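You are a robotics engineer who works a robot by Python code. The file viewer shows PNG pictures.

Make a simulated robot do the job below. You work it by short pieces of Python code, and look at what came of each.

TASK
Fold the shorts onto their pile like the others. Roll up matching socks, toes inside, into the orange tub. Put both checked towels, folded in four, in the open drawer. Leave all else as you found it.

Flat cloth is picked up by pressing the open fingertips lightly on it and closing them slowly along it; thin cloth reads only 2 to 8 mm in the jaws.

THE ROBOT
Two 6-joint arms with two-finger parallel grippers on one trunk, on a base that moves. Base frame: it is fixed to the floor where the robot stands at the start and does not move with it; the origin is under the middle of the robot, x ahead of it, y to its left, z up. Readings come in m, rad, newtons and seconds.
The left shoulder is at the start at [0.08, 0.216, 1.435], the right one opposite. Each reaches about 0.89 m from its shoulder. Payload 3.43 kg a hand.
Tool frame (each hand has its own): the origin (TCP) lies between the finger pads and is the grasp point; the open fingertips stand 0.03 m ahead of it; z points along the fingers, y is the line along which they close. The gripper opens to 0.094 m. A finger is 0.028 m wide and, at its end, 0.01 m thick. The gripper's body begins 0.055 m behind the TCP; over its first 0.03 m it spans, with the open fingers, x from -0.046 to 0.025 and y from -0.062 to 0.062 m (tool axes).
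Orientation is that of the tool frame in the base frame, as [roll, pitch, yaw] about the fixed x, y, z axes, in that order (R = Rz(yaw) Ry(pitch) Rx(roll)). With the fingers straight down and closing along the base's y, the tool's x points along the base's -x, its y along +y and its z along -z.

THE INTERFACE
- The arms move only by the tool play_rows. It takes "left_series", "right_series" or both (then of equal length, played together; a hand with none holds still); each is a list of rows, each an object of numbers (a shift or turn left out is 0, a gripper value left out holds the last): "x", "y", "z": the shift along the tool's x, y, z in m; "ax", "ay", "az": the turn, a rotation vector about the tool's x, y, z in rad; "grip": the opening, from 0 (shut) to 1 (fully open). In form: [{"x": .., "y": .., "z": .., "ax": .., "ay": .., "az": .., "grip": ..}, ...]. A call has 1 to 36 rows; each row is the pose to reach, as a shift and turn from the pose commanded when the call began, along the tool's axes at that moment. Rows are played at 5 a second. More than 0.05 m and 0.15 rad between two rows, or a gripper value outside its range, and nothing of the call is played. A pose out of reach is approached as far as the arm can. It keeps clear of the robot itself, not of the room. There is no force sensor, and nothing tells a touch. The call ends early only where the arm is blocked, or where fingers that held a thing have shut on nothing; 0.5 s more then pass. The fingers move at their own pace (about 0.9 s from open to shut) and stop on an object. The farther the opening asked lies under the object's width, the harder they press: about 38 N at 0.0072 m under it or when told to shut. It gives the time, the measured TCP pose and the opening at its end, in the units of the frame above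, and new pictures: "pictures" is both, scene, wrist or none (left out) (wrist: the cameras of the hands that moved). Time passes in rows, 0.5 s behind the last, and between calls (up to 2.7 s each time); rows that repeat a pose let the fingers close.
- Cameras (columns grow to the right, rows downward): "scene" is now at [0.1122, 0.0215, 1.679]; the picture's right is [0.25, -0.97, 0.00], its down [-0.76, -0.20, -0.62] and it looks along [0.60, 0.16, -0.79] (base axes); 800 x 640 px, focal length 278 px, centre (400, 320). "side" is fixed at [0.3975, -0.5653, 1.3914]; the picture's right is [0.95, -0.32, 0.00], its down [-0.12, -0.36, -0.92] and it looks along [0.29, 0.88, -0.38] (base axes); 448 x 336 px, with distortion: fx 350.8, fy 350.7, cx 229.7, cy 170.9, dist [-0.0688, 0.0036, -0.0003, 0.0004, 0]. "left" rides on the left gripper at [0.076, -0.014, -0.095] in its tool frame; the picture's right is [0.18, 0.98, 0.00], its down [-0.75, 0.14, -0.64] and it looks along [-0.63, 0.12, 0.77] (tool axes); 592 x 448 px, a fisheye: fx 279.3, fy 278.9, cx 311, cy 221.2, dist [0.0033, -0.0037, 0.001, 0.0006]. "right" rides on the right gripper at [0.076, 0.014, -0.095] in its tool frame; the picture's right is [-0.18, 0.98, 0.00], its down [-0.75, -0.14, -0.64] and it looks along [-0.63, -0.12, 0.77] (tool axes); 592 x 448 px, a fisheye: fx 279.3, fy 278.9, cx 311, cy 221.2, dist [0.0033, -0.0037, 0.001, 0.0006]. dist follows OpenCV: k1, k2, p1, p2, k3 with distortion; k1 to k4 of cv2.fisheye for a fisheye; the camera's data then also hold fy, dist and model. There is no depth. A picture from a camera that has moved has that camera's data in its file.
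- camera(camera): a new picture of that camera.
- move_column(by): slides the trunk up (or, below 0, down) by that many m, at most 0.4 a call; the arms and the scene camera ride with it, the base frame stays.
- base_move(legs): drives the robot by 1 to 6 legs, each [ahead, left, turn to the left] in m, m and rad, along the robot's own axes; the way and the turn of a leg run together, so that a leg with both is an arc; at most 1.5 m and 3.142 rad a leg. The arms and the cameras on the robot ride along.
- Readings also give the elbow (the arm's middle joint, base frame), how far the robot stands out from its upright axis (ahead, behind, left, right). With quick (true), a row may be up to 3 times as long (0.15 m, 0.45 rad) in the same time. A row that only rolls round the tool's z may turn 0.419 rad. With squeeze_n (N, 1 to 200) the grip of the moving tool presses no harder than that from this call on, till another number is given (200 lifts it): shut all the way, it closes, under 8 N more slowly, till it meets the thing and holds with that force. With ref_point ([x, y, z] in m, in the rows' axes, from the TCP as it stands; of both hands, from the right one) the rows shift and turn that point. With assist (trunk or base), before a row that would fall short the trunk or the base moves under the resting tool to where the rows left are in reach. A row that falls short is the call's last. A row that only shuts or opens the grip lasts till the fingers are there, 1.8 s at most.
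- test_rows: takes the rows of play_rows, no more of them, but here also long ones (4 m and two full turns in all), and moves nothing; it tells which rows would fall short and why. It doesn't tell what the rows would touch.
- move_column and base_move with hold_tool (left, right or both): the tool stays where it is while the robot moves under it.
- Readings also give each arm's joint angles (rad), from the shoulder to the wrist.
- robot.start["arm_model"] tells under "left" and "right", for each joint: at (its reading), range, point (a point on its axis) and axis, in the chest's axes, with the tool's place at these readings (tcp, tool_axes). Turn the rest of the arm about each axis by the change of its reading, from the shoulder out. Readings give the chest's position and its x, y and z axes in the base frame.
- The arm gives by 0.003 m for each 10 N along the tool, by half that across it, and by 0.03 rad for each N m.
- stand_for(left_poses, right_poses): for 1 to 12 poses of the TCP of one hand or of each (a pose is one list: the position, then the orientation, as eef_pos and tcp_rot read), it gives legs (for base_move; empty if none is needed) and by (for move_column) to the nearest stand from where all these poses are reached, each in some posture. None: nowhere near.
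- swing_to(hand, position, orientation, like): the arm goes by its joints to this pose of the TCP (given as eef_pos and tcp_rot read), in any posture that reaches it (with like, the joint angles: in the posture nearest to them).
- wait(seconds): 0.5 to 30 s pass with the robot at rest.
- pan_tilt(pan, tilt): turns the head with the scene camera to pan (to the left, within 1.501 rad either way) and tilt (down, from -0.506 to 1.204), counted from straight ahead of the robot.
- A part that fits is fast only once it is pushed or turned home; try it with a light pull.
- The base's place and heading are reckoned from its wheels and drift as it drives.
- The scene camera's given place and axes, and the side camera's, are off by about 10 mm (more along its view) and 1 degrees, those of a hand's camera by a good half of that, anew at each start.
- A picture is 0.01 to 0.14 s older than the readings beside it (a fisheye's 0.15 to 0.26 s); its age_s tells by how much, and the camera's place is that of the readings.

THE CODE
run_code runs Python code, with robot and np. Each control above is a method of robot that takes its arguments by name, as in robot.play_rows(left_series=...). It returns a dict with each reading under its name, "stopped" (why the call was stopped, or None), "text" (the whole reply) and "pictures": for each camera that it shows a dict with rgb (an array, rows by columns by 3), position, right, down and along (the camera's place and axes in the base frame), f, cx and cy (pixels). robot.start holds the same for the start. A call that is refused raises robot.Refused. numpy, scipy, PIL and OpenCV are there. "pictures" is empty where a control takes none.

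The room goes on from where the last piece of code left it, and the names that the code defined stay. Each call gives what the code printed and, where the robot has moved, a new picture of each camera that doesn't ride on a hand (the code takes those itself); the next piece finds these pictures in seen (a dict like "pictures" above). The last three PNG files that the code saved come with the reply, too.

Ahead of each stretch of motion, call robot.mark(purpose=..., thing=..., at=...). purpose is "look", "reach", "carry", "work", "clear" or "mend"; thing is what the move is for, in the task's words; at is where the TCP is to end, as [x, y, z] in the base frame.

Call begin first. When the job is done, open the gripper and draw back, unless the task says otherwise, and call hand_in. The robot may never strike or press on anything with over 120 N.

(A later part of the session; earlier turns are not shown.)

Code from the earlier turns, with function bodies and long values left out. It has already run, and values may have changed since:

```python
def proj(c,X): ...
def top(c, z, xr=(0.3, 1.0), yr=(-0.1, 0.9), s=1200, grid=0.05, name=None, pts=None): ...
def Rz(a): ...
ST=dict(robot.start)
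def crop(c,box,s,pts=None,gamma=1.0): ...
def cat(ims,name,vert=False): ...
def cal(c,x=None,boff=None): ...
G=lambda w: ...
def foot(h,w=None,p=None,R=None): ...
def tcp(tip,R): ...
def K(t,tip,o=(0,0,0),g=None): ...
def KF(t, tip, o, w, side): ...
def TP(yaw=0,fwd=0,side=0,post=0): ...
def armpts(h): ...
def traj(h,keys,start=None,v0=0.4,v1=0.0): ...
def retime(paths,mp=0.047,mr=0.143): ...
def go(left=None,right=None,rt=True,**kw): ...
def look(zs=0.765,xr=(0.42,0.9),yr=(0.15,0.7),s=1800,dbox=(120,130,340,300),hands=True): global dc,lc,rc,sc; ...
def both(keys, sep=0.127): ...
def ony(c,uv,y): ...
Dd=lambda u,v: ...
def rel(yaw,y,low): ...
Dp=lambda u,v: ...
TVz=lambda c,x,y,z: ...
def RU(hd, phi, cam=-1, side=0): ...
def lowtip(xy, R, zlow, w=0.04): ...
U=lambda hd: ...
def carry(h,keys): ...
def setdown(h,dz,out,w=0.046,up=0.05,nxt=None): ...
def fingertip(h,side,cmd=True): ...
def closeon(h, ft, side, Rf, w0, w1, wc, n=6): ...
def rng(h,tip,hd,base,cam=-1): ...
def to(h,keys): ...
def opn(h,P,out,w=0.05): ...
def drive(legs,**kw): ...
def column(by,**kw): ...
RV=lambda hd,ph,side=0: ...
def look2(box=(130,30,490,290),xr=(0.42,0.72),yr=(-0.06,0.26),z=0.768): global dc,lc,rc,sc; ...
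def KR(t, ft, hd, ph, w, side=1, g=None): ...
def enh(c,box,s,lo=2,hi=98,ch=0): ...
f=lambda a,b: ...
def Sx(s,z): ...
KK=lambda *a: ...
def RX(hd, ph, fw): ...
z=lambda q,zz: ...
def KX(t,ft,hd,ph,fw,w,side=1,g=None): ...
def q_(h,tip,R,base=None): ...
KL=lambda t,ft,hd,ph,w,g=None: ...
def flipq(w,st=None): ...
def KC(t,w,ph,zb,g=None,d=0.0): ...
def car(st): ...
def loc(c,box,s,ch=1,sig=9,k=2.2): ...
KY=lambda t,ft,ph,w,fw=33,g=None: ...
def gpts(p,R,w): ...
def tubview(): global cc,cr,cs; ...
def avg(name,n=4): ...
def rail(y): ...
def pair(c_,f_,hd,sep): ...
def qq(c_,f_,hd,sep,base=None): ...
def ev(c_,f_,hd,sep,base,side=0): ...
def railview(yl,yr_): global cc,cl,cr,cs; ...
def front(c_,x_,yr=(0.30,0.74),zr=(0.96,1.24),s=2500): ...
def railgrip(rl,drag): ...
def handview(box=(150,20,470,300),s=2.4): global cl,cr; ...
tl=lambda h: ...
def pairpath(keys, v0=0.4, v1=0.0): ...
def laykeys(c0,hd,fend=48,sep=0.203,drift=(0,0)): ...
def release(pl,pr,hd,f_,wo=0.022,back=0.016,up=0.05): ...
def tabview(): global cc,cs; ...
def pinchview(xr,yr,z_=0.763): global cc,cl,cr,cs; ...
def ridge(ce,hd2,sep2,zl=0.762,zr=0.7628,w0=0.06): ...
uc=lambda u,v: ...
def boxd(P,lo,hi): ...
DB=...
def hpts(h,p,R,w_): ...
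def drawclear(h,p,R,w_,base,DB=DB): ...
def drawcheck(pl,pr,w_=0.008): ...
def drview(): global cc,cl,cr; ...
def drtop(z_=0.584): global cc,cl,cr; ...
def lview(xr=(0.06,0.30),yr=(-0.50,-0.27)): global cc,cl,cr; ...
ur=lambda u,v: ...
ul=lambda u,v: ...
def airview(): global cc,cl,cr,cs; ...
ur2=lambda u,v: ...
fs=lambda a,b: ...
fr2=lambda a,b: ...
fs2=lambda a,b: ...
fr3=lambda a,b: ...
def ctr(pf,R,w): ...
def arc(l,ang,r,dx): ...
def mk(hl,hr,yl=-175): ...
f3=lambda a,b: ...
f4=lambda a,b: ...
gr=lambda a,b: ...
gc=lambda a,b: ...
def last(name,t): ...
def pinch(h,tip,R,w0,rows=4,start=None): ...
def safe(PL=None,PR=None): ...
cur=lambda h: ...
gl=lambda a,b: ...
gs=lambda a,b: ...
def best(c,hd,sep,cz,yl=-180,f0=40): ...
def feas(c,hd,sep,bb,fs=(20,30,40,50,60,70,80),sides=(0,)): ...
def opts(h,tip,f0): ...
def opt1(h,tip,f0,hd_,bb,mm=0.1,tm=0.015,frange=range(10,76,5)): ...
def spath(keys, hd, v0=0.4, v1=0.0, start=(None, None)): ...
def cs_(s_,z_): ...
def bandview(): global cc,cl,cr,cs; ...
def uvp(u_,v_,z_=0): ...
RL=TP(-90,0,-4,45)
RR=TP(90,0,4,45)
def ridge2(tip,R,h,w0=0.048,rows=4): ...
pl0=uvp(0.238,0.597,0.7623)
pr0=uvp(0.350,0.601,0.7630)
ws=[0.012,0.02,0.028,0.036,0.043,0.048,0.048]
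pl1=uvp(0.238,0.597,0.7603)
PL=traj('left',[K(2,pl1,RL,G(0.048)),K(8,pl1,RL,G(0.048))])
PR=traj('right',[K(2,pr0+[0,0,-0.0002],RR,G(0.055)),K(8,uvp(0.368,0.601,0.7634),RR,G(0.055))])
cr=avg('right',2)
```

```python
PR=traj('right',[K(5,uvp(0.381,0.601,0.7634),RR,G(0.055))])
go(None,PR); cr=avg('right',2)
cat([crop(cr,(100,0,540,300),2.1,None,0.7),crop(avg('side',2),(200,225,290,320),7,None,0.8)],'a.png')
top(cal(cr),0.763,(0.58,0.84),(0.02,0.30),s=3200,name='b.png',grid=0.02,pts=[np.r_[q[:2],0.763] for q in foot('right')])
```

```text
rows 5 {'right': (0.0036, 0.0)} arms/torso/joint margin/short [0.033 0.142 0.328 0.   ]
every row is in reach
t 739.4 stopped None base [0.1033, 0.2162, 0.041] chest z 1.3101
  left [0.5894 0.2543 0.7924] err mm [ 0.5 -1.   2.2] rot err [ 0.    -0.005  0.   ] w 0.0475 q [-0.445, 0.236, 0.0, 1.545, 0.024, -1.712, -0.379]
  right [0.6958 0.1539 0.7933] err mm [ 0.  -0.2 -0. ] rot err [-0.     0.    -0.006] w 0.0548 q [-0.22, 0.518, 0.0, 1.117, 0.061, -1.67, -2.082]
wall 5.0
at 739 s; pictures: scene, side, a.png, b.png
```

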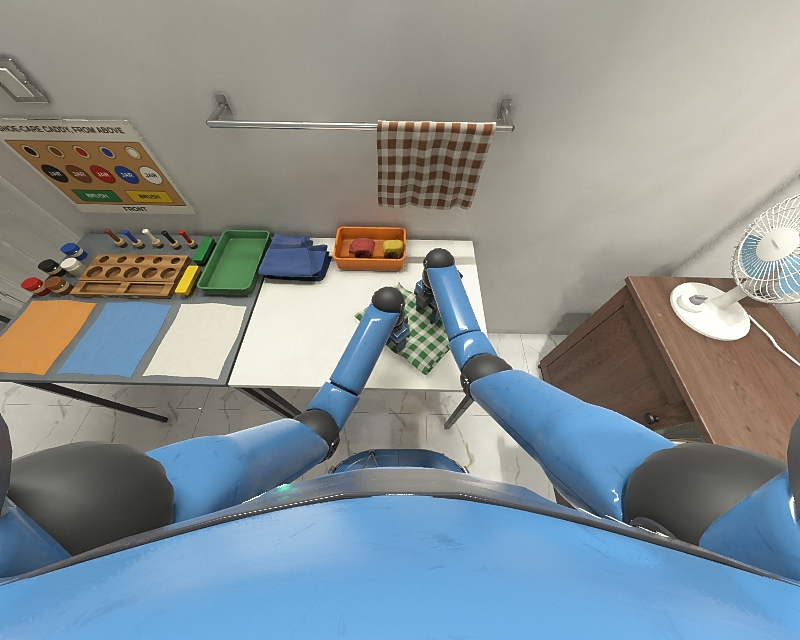

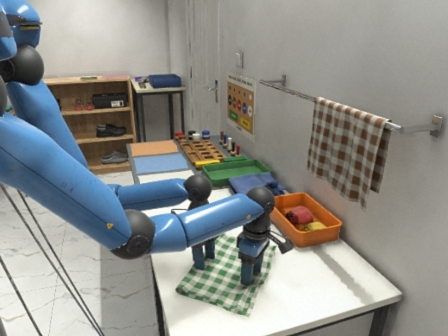

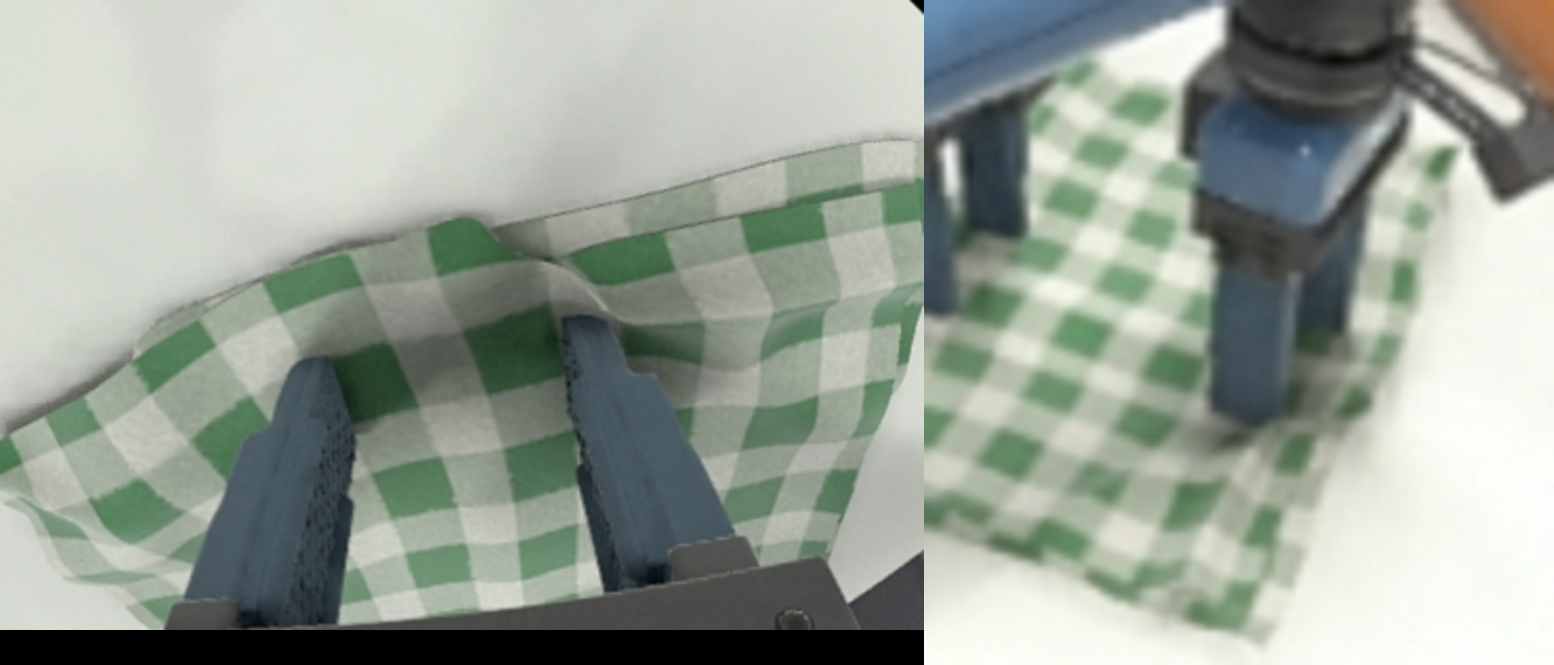

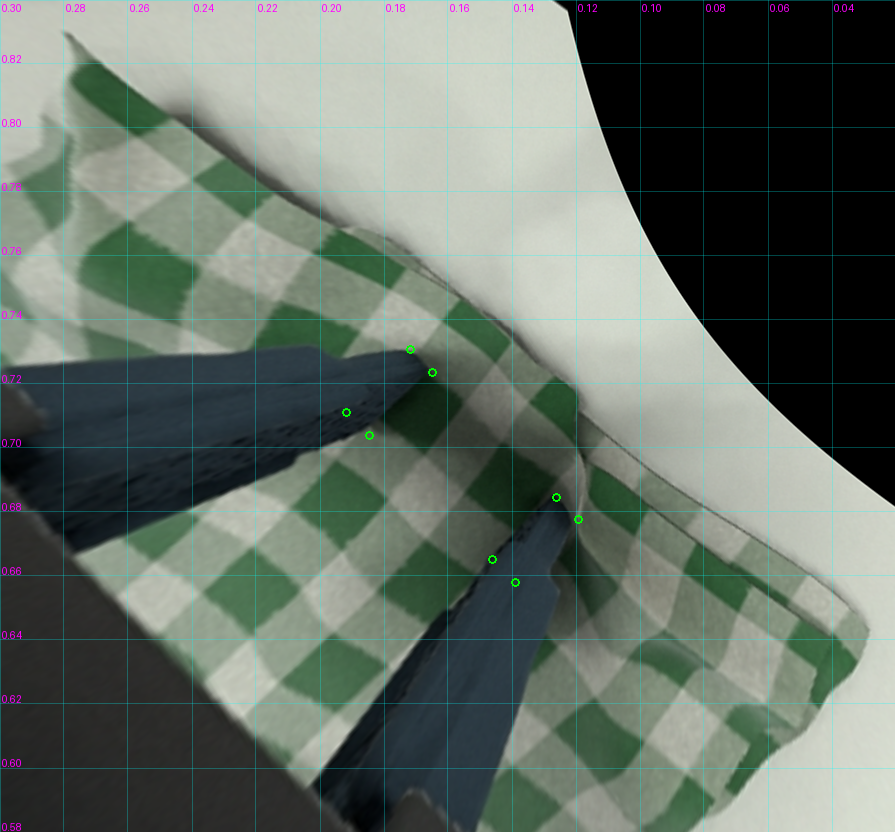

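```python
pr1=uvp(0.379,0.601,0.7608)
robot.mark(purpose='work',thing='green checked towel',at=[0.642,0.205,0.791])
PL=ridge2(pl1,RL,'left',0.048,rows=2); PR=ridge2(pr1,RR,'right',0.055,rows=2)
go(PL,PR); handview((100,20,520,330),1.9)
crop(avg('side',2),(160,215,290,320),8,None,0.8).save('b.png')
```

```text
rows 11 {'left': (0.0, 0.0), 'right': (0.0018, 0.0)} arms/torso/joint margin/short [0.039 0.06  0.297 0.   ]
every row is in reach
t 747.5 stopped None base [0.1033, 0.2162, 0.041] chest z 1.3102
  left [0.5897 0.2546 0.7925] err mm [ 0.8 -0.7  2.3] rot err [-0.004 -0.006  0.005] w 0.0065 q [-0.443, 0.236, 0.0, 1.545, 0.028, -1.71, -0.377]
  right [0.6953 0.156  0.7937] err mm [1.  0.5 3. ] rot err [-0.001 -0.002 -0.002] w 0.008 q [-0.225, 0.518, 0.0, 1.117, 0.059, -1.67, -2.08]
wall 27.4
at 748 s; pictures: scene, side, a.png, b.png
```

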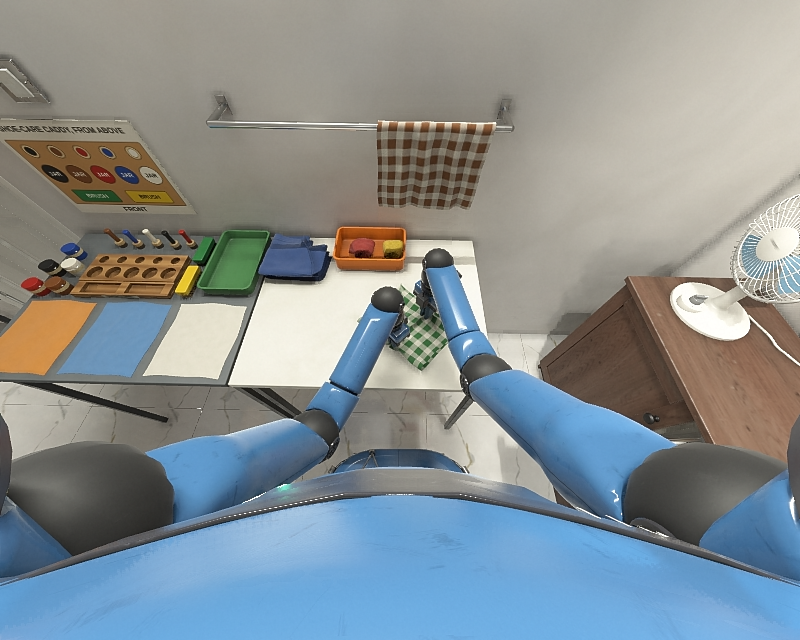

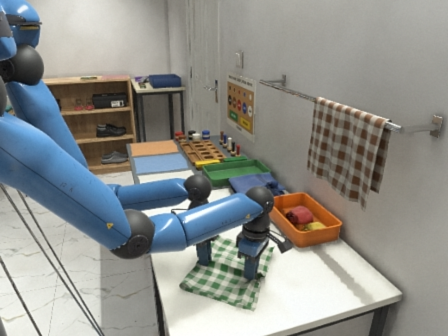

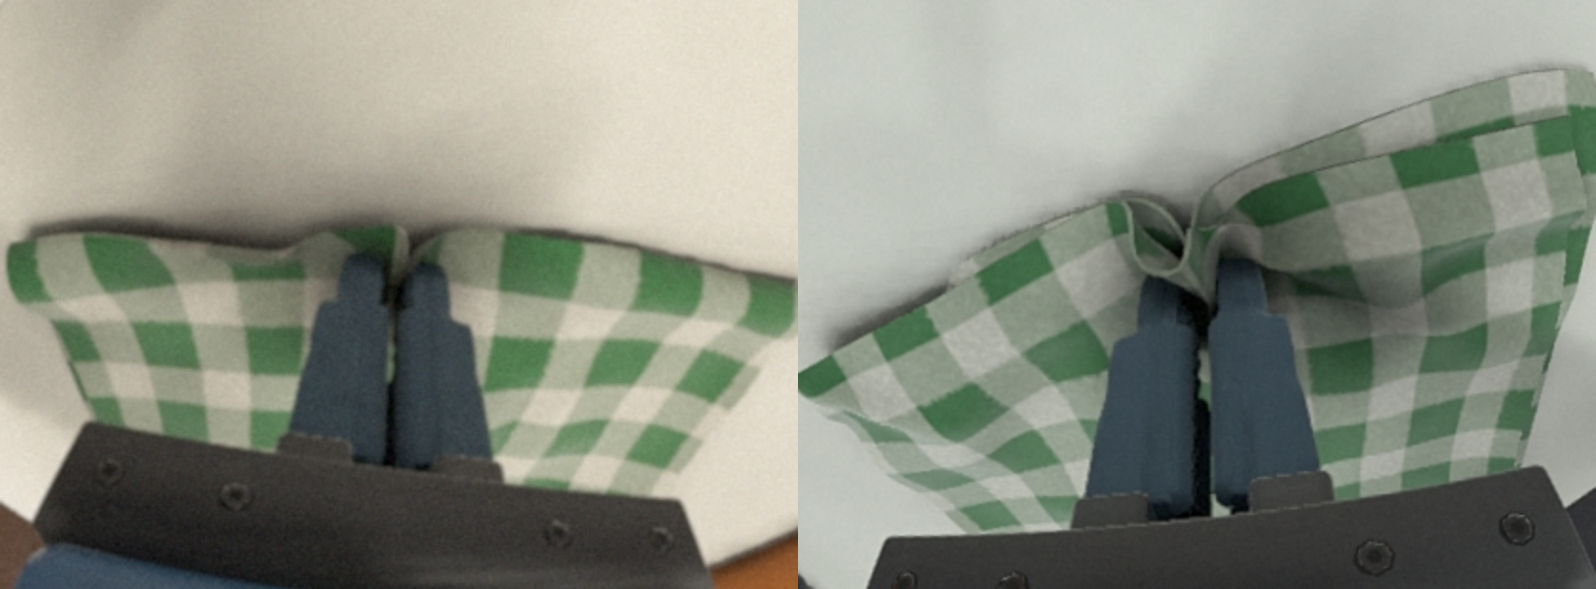

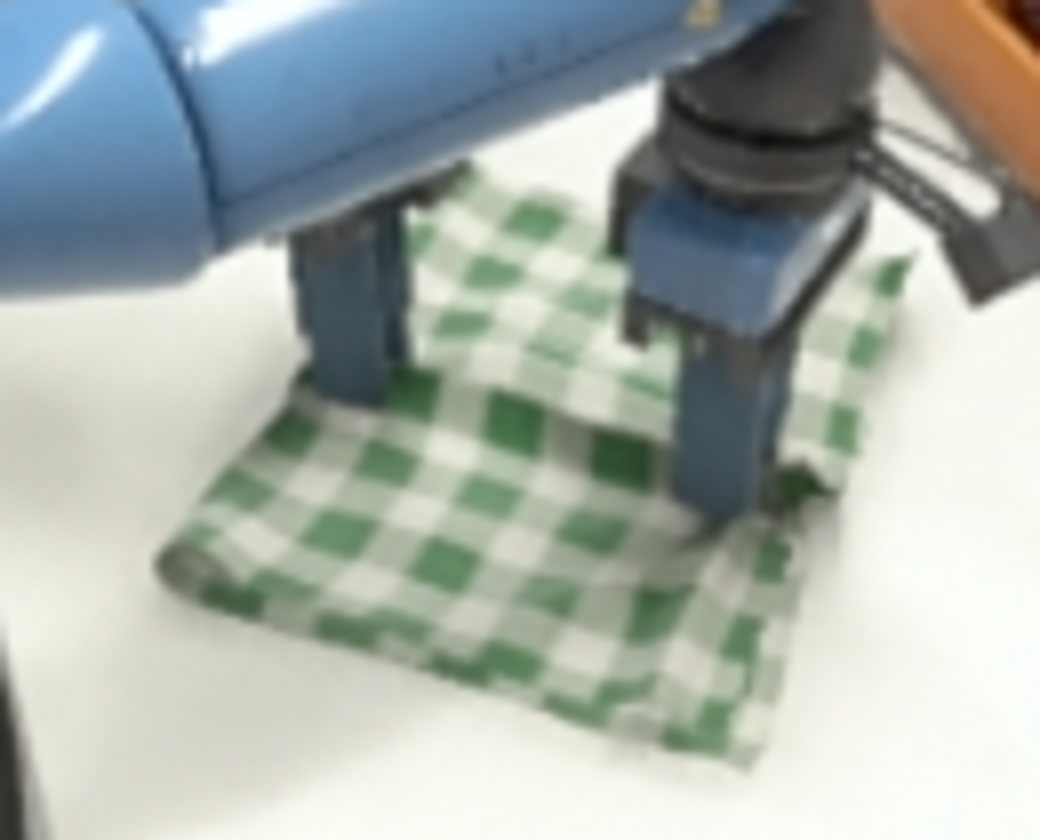

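```python
cr=avg('right',4); cl=avg('left',4)
cat([crop(cl,(270,120,350,270),6,None,0.55),crop(cr,(255,105,365,285),5,None,0.5)],'a.png')
print(ST['left_gripper_width'],ST['right_gripper_width'])
```

```text
0.0065 0.008
at 748 s; pictures: a.png
```

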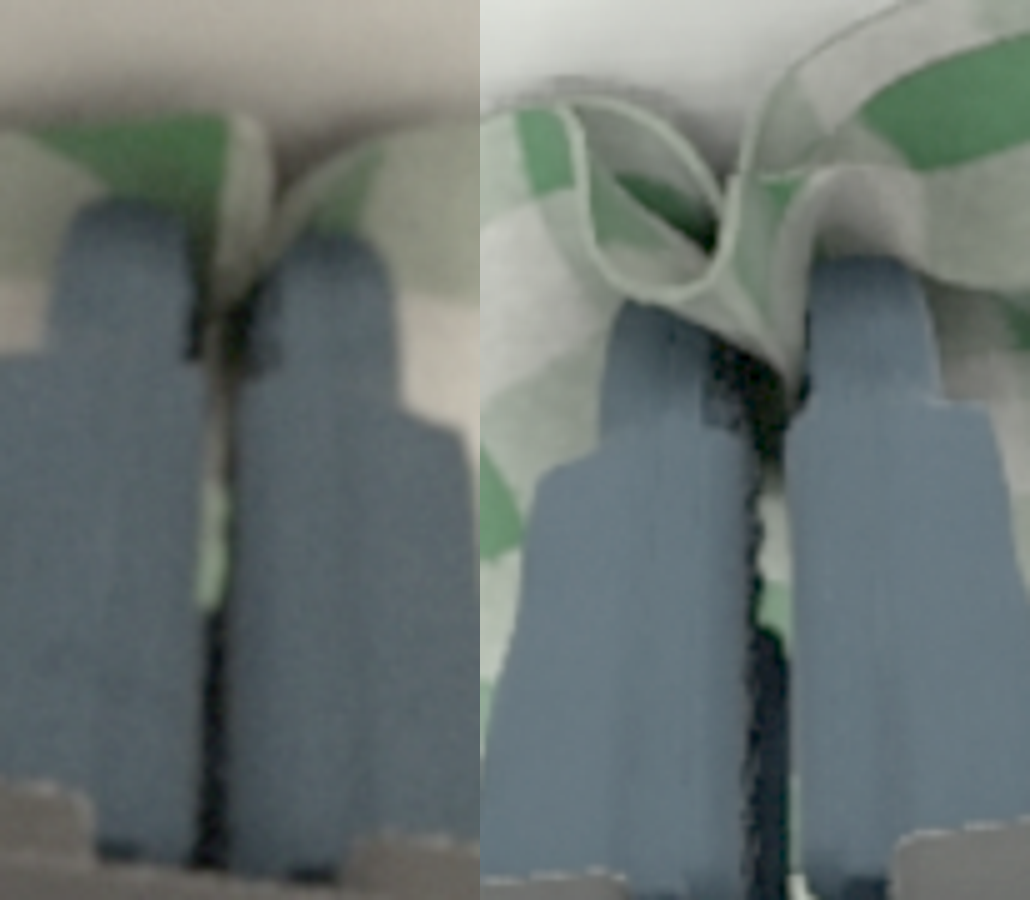

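```python
robot.mark(purpose='carry',thing='green checked towel',at=[0.642,0.205,0.855])
PL=traj('left',[K(6,uvp(0.239,0.598,0.825),RL,0.0)],v1=0.3); PR=traj('right',[K(6,uvp(0.379,0.600,0.825),RR,0.0)],v1=0.3)
go(PL,PR); cr=avg('right',2); cl=avg('left',2)
cat([crop(cl,(100,20,520,330),1.9,None,0.7),crop(cr,(100,20,520,330),1.9,None,0.7)],'a.png')
crop(avg('side',2),(160,205,290,320),8,None,0.8).save('b.png')
```

```text
rows 6 {'left': (0.014, 0.0), 'right': (0.0139, 0.0)} arms/torso/joint margin/short [0.039 0.061 0.107 0.   ]
every row is in reach
t 749.2 stopped None base [0.1033, 0.2162, 0.041] chest z 1.3101
  left [0.5899 0.2553 0.854 ] err mm [-0.4  0.  -0.9] rot err [-0.005 -0.003  0.005] w 0.0027 q [-0.442, 0.267, 0.0, 1.7, 0.03, -1.897, -0.374]
  right [0.6948 0.155  0.8542] err mm [ 1.2  0.2 -0.7] rot err [-0.004  0.004 -0.001] w 0.0035 q [-0.223, 0.525, 0.0, 1.299, 0.061, -1.862, -2.07]
wall 7.3
at 749 s; pictures: scene, side, a.png, b.png
```

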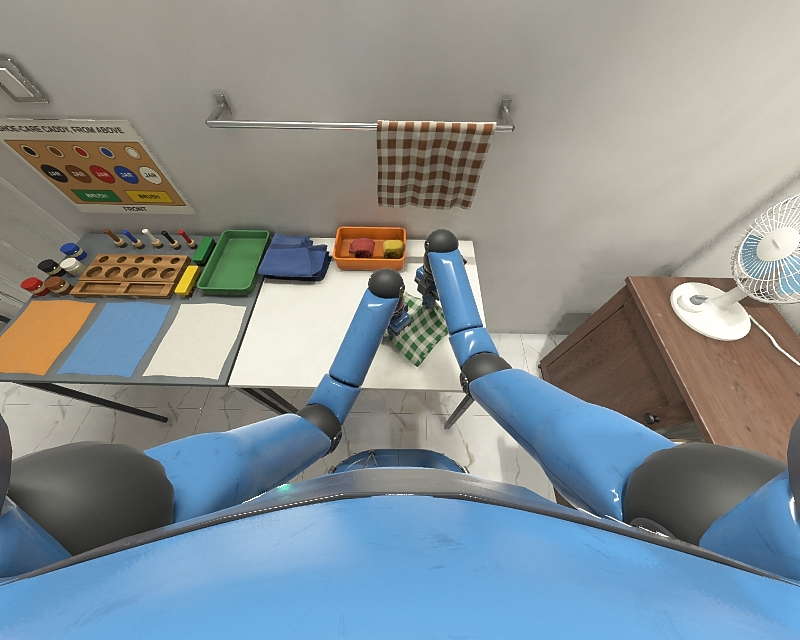

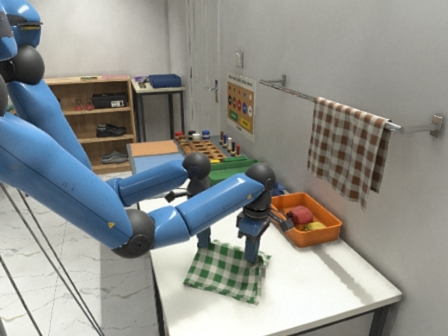

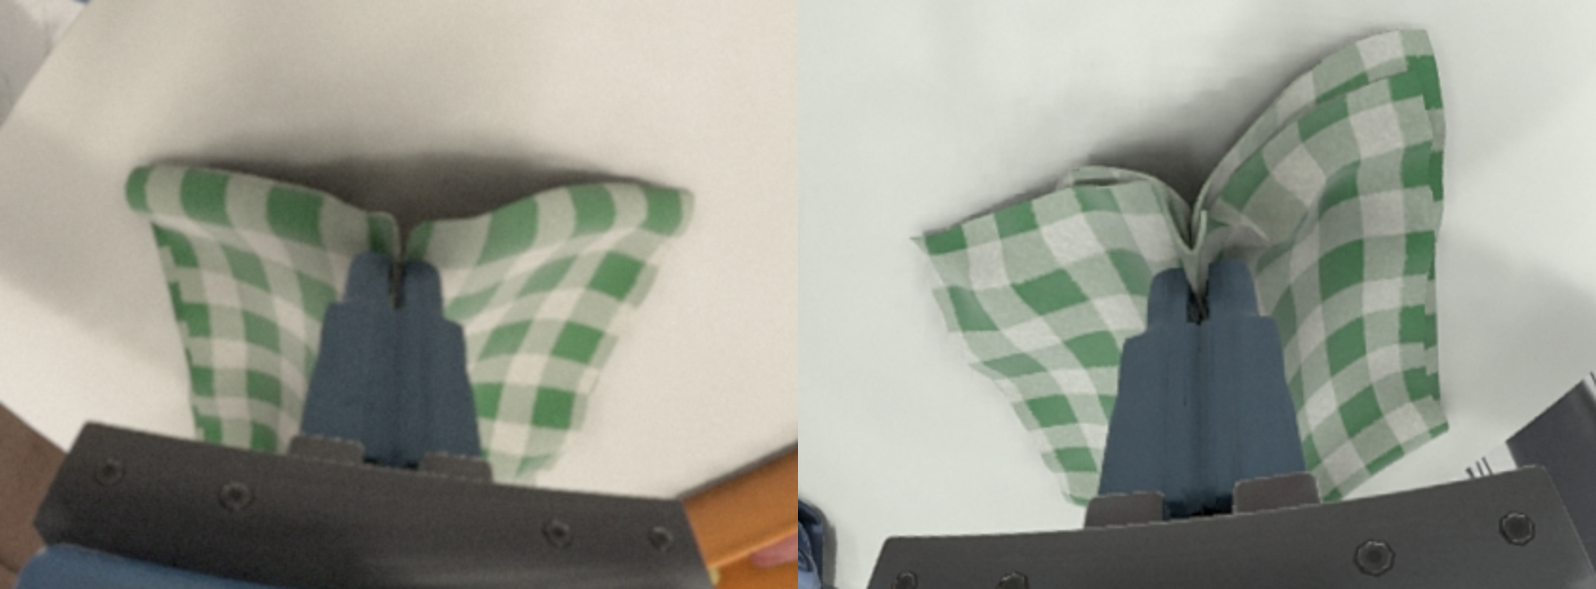

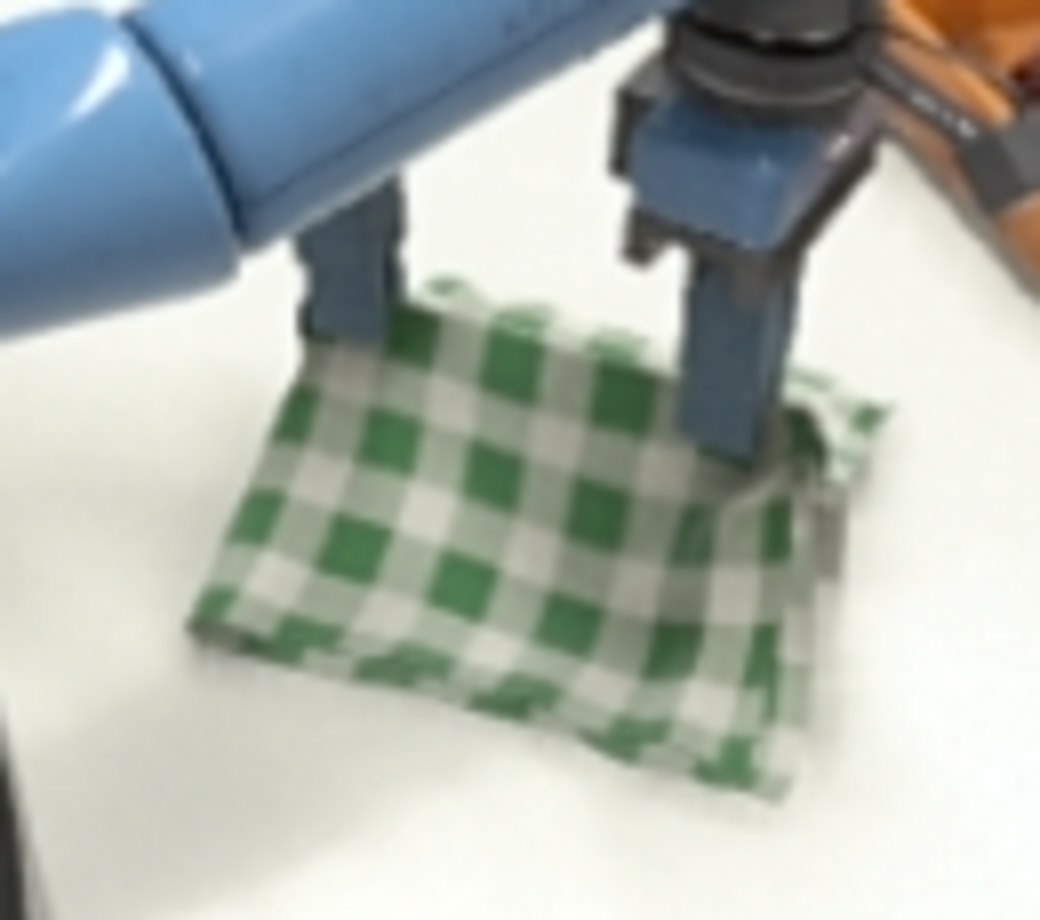

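```python
robot.mark(purpose='carry',thing='green checked towel',at=[0.65,0.216,0.975])
PL,PR=pairpath([(4,(0.655,0.208,0.875),14,38,0.139,0.0),(8,(0.66,0.213,0.918),26,22,0.139,0.0),(14,(0.655,0.216,0.95),34,2,0.139,0.0)],v0=0.6)
if safe(PL,PR)>0.012:
    go(PL,PR); cr=avg('right',2); cl=avg('left',2)
    cat([crop(cl,(100,20,520,330),1.9,None,0.7),crop(cr,(100,20,520,330),1.9,None,0.7)],'a.png')
    crop(avg('side',2),(160,165,290,290),7,None,0.8).save('b.png')
```

```text
clear [0.034 0.028 0.022 0.018 0.018 0.022 0.026 0.028 0.028 0.028 0.028 0.028
 0.029 0.029] 0.029
rows 14 {'left': (0.0145, 0.097), 'right': (0.0138, 0.094)} arms/torso/joint margin/short [0.018 0.055 0.032 0.   ]
every row is in reach
t 752.2 stopped None base [0.1033, 0.2162, 0.041] chest z 1.3101
  left [0.635  0.2844 0.974 ] err mm [-0.8 -0.5 -0.9] rot err [ 0.    -0.003  0.   ] w 0.003 q [-0.468, 0.216, 0.0, 2.068, -0.255, -1.731, -1.223]
  right [0.642  0.1465 0.9743] err mm [ 1.3  0.5 -0.6] rot err [-0.003  0.004 -0.002] w 0.0035 q [-0.349, 0.178, 0.0, 2.126, -0.202, -1.74, -1.304]
wall 14.4
at 753 s; pictures: scene, side, a.png, b.png
```

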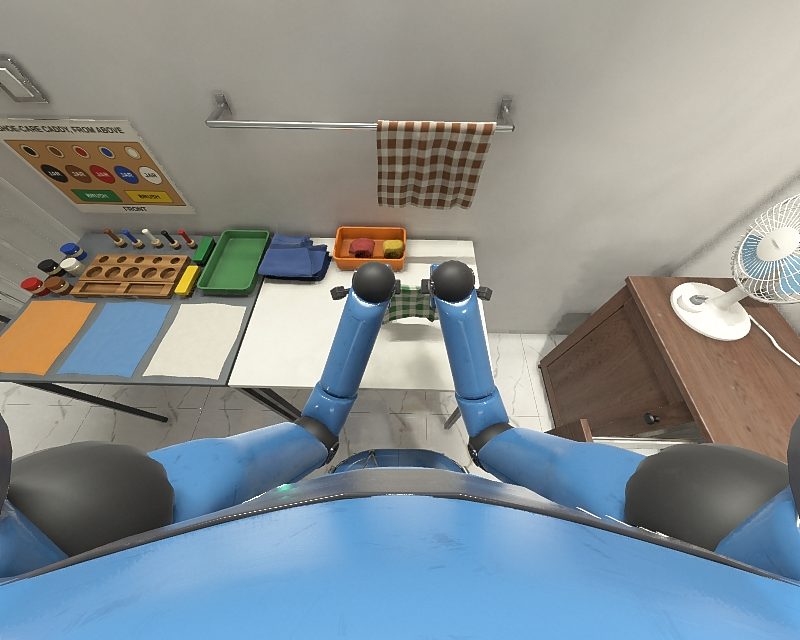

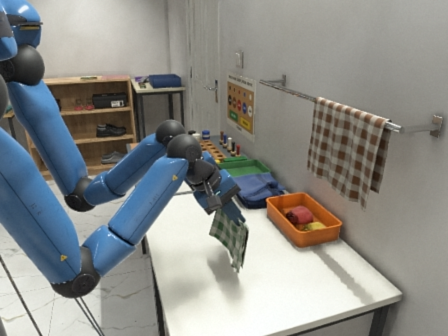

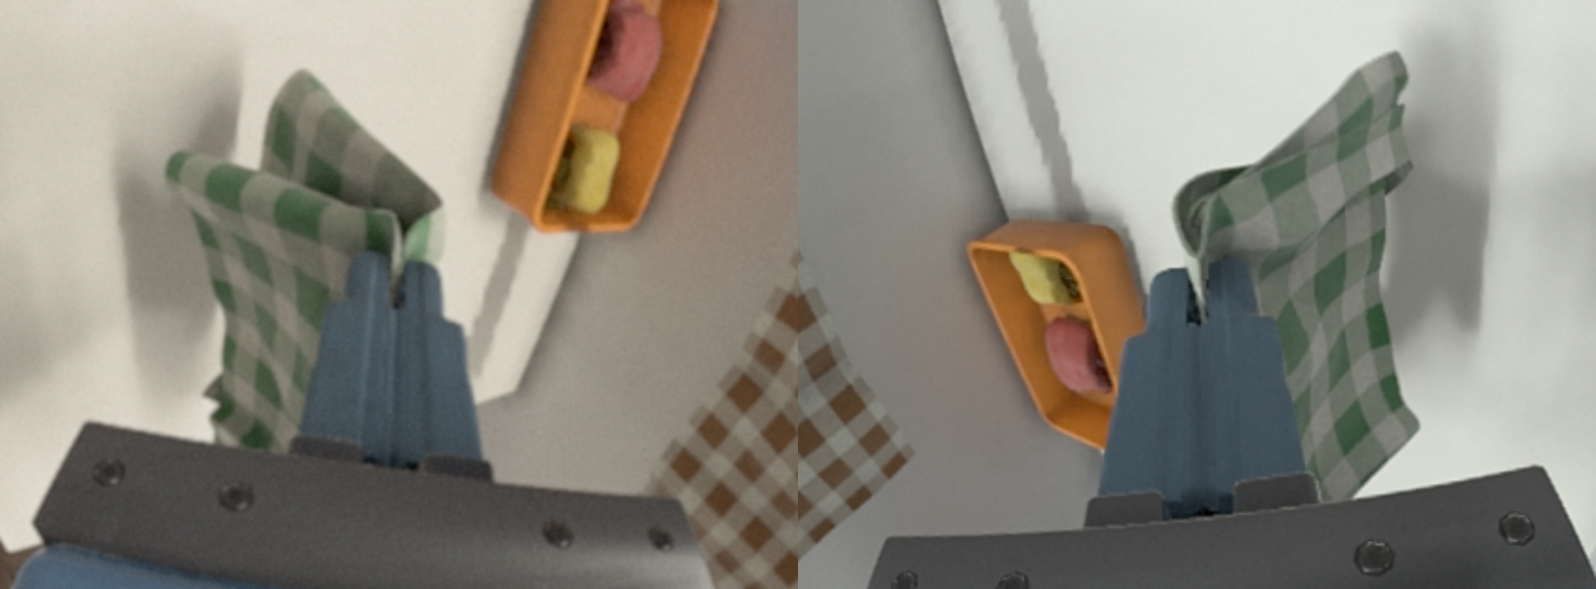

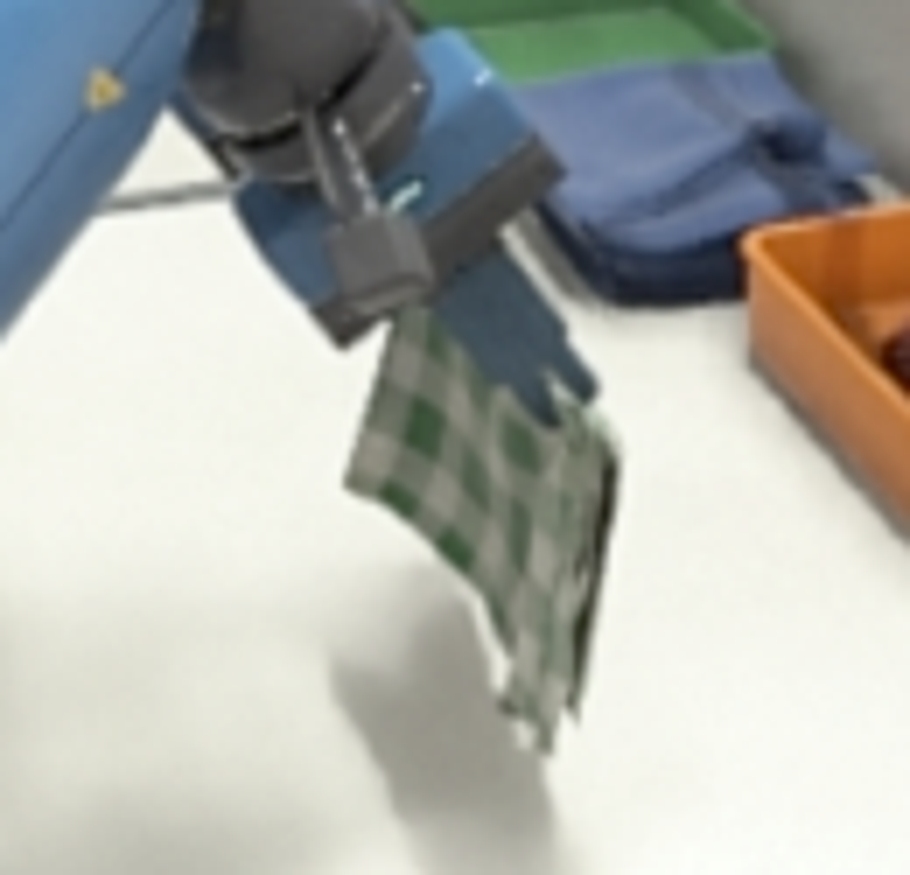

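```python
cr=avg('right',4); cl=avg('left',4); cs=avg('side',6); cc=avg('scene',4)
cat([crop(cr,(285,30,440,200),5.5,None,0.55),crop(cs,(215,205,260,285),11.5,None,0.6)],'a.png')
cat([crop(cl,(175,45,345,265),4,None,0.55),crop(cc,(375,275,450,335),12,None,0.6)],'b.png')
```

```text
at 753 s; pictures: a.png, b.png
```

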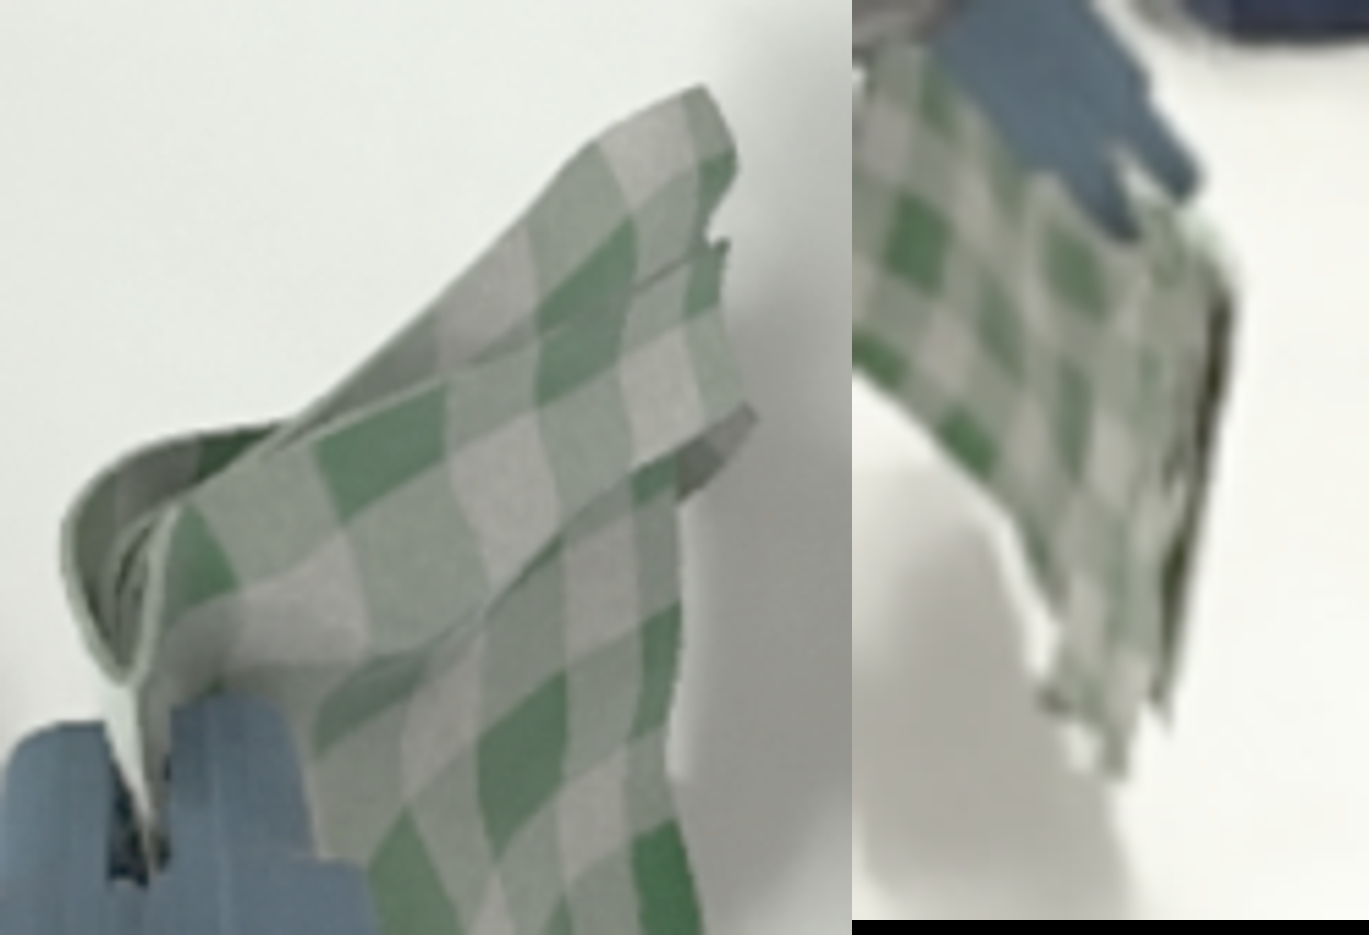

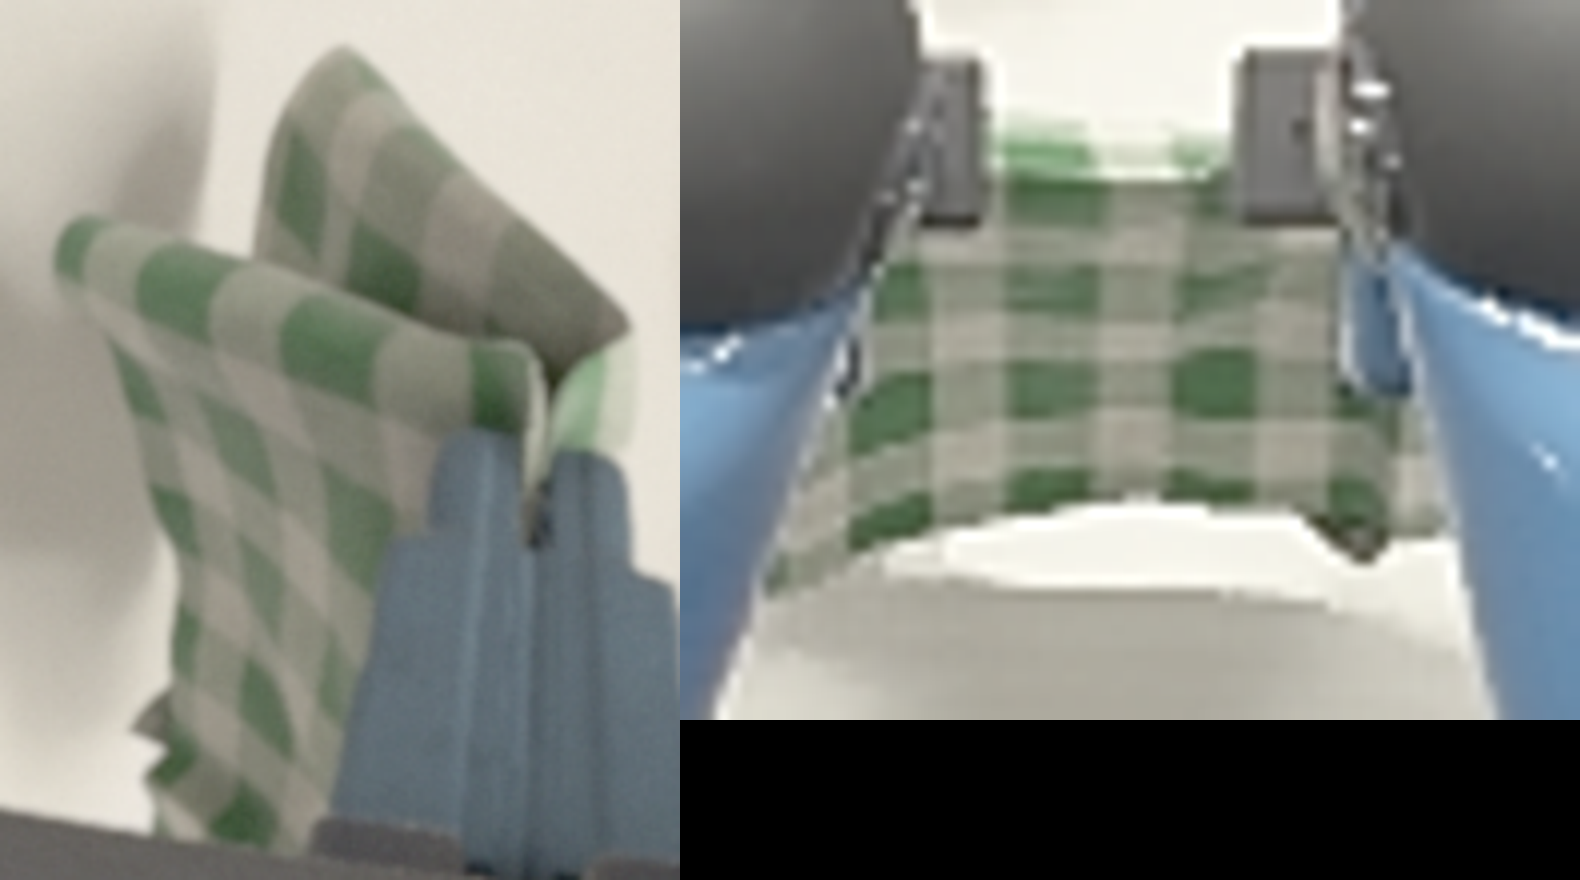

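```python
def arcto(tg):
    x,y,h=ST['robot x, y, heading']; t=tg[2]-h; d=Rz(-h)[:2,:2]@np.array([tg[0]-x,tg[1]-y])
    V=np.eye(2) if abs(t)<1e-4 else np.array([[np.sin(t),-(1-np.cos(t))],[1-np.cos(t),np.sin(t)]])/t
    a=np.linalg.solve(V,d); return [float(a[0]),float(a[1]),float(t)]
leg=arcto((0.10,0.138,-1.571)); print(leg)
robot.mark(purpose='carry',thing='green checked towel',at=[0.10,-0.485,0.975])
drive([leg,[0.089,0,0]])
drview()
```

```text
[0.057837792315161334, -0.06556982518515007, -1.6119999999999999]
[] None
t 758.7 stopped None base [0.0983, 0.0483, -1.583] chest z 1.3101
  left [ 0.1373 -0.4846  0.9735] err mm [0. 0. 0.] rot err [0. 0. 0.] w 0.0027 q [-0.468, 0.216, 0.0, 2.068, -0.255, -1.731, -1.223]
  right [-0.001  -0.484   0.9734] err mm [0. 0. 0.] rot err [0. 0. 0.] w 0.0032 q [-0.347, 0.178, 0.0, 2.124, -0.201, -1.738, -1.306]
at 759 s; pictures: scene, side, a.png, b.png
```

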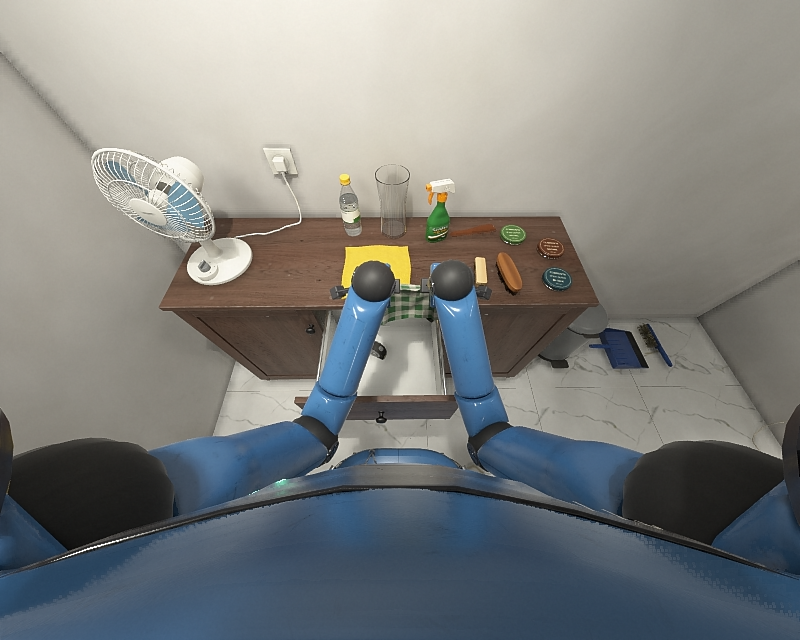

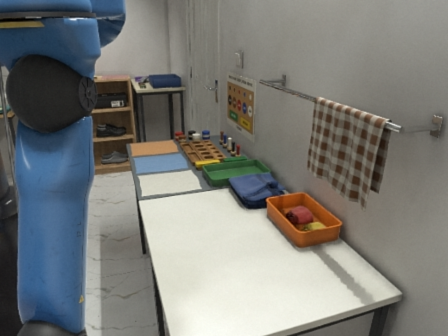

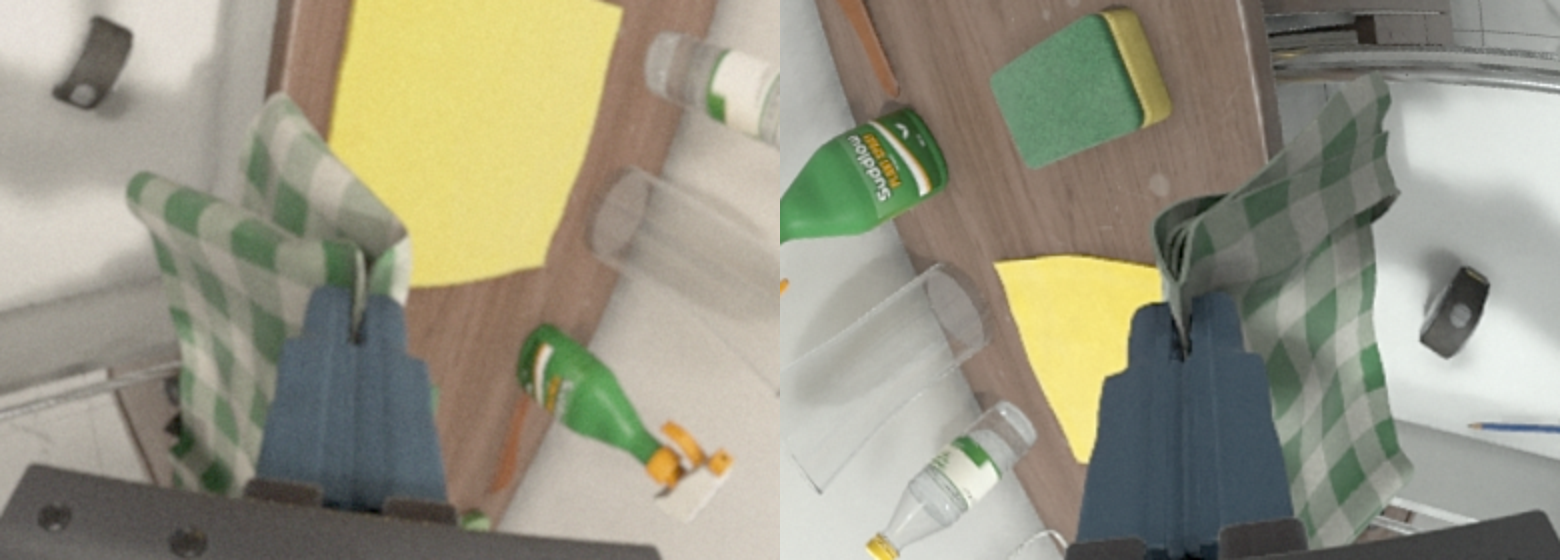

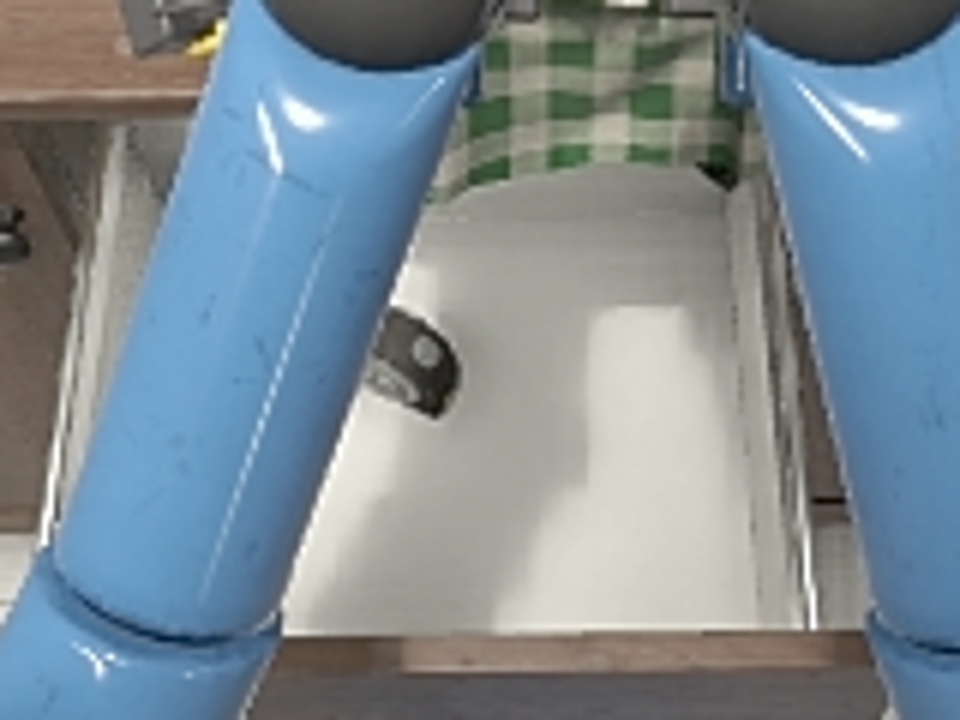

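```python
cc=avg('scene',3); c_=cal(cc)
pts=[(x_,y_,z_) for x_ in np.arange(-0.04,0.36,0.04) for y_,z_ in((-0.272,0.776),(-0.252,0.776),(-0.546,0.80))]+[(-0.042,y_,0.578) for y_ in np.arange(-0.58,-0.34,0.03)]+[(0.13,-0.456,0.58),(0.165,-0.49,0.64),(0.306,-0.463,0.582)]
crop(cc,(280,285,480,430),6,proj(c_,pts),0.8).save('a.png')
print(DB)
```

```text
{'panel': ((-0.08, -0.272, 0.54), (0.375, -0.252, 0.776)), 'front': ((-0.05, -0.287, 0.56), (0.335, -0.27, 0.69)), 'rsid': ((-0.058, -0.6, 0.56), (-0.042, -0.27, 0.723)), 'lsid': ((0.325, -0.6, 0.56), (0.341, -0.27, 0.723)), 'top': ((-0.55, -0.9, 0.772), (0.86, -0.546, 0.802)), 'tape': ((0.128, -0.51, 0.57), (0.185, -0.456, 0.642)), 'tape2': ((0.15, -0.515, 0.57), (0.203, -0.478, 0.642))}
at 760 s; pictures: a.png
```

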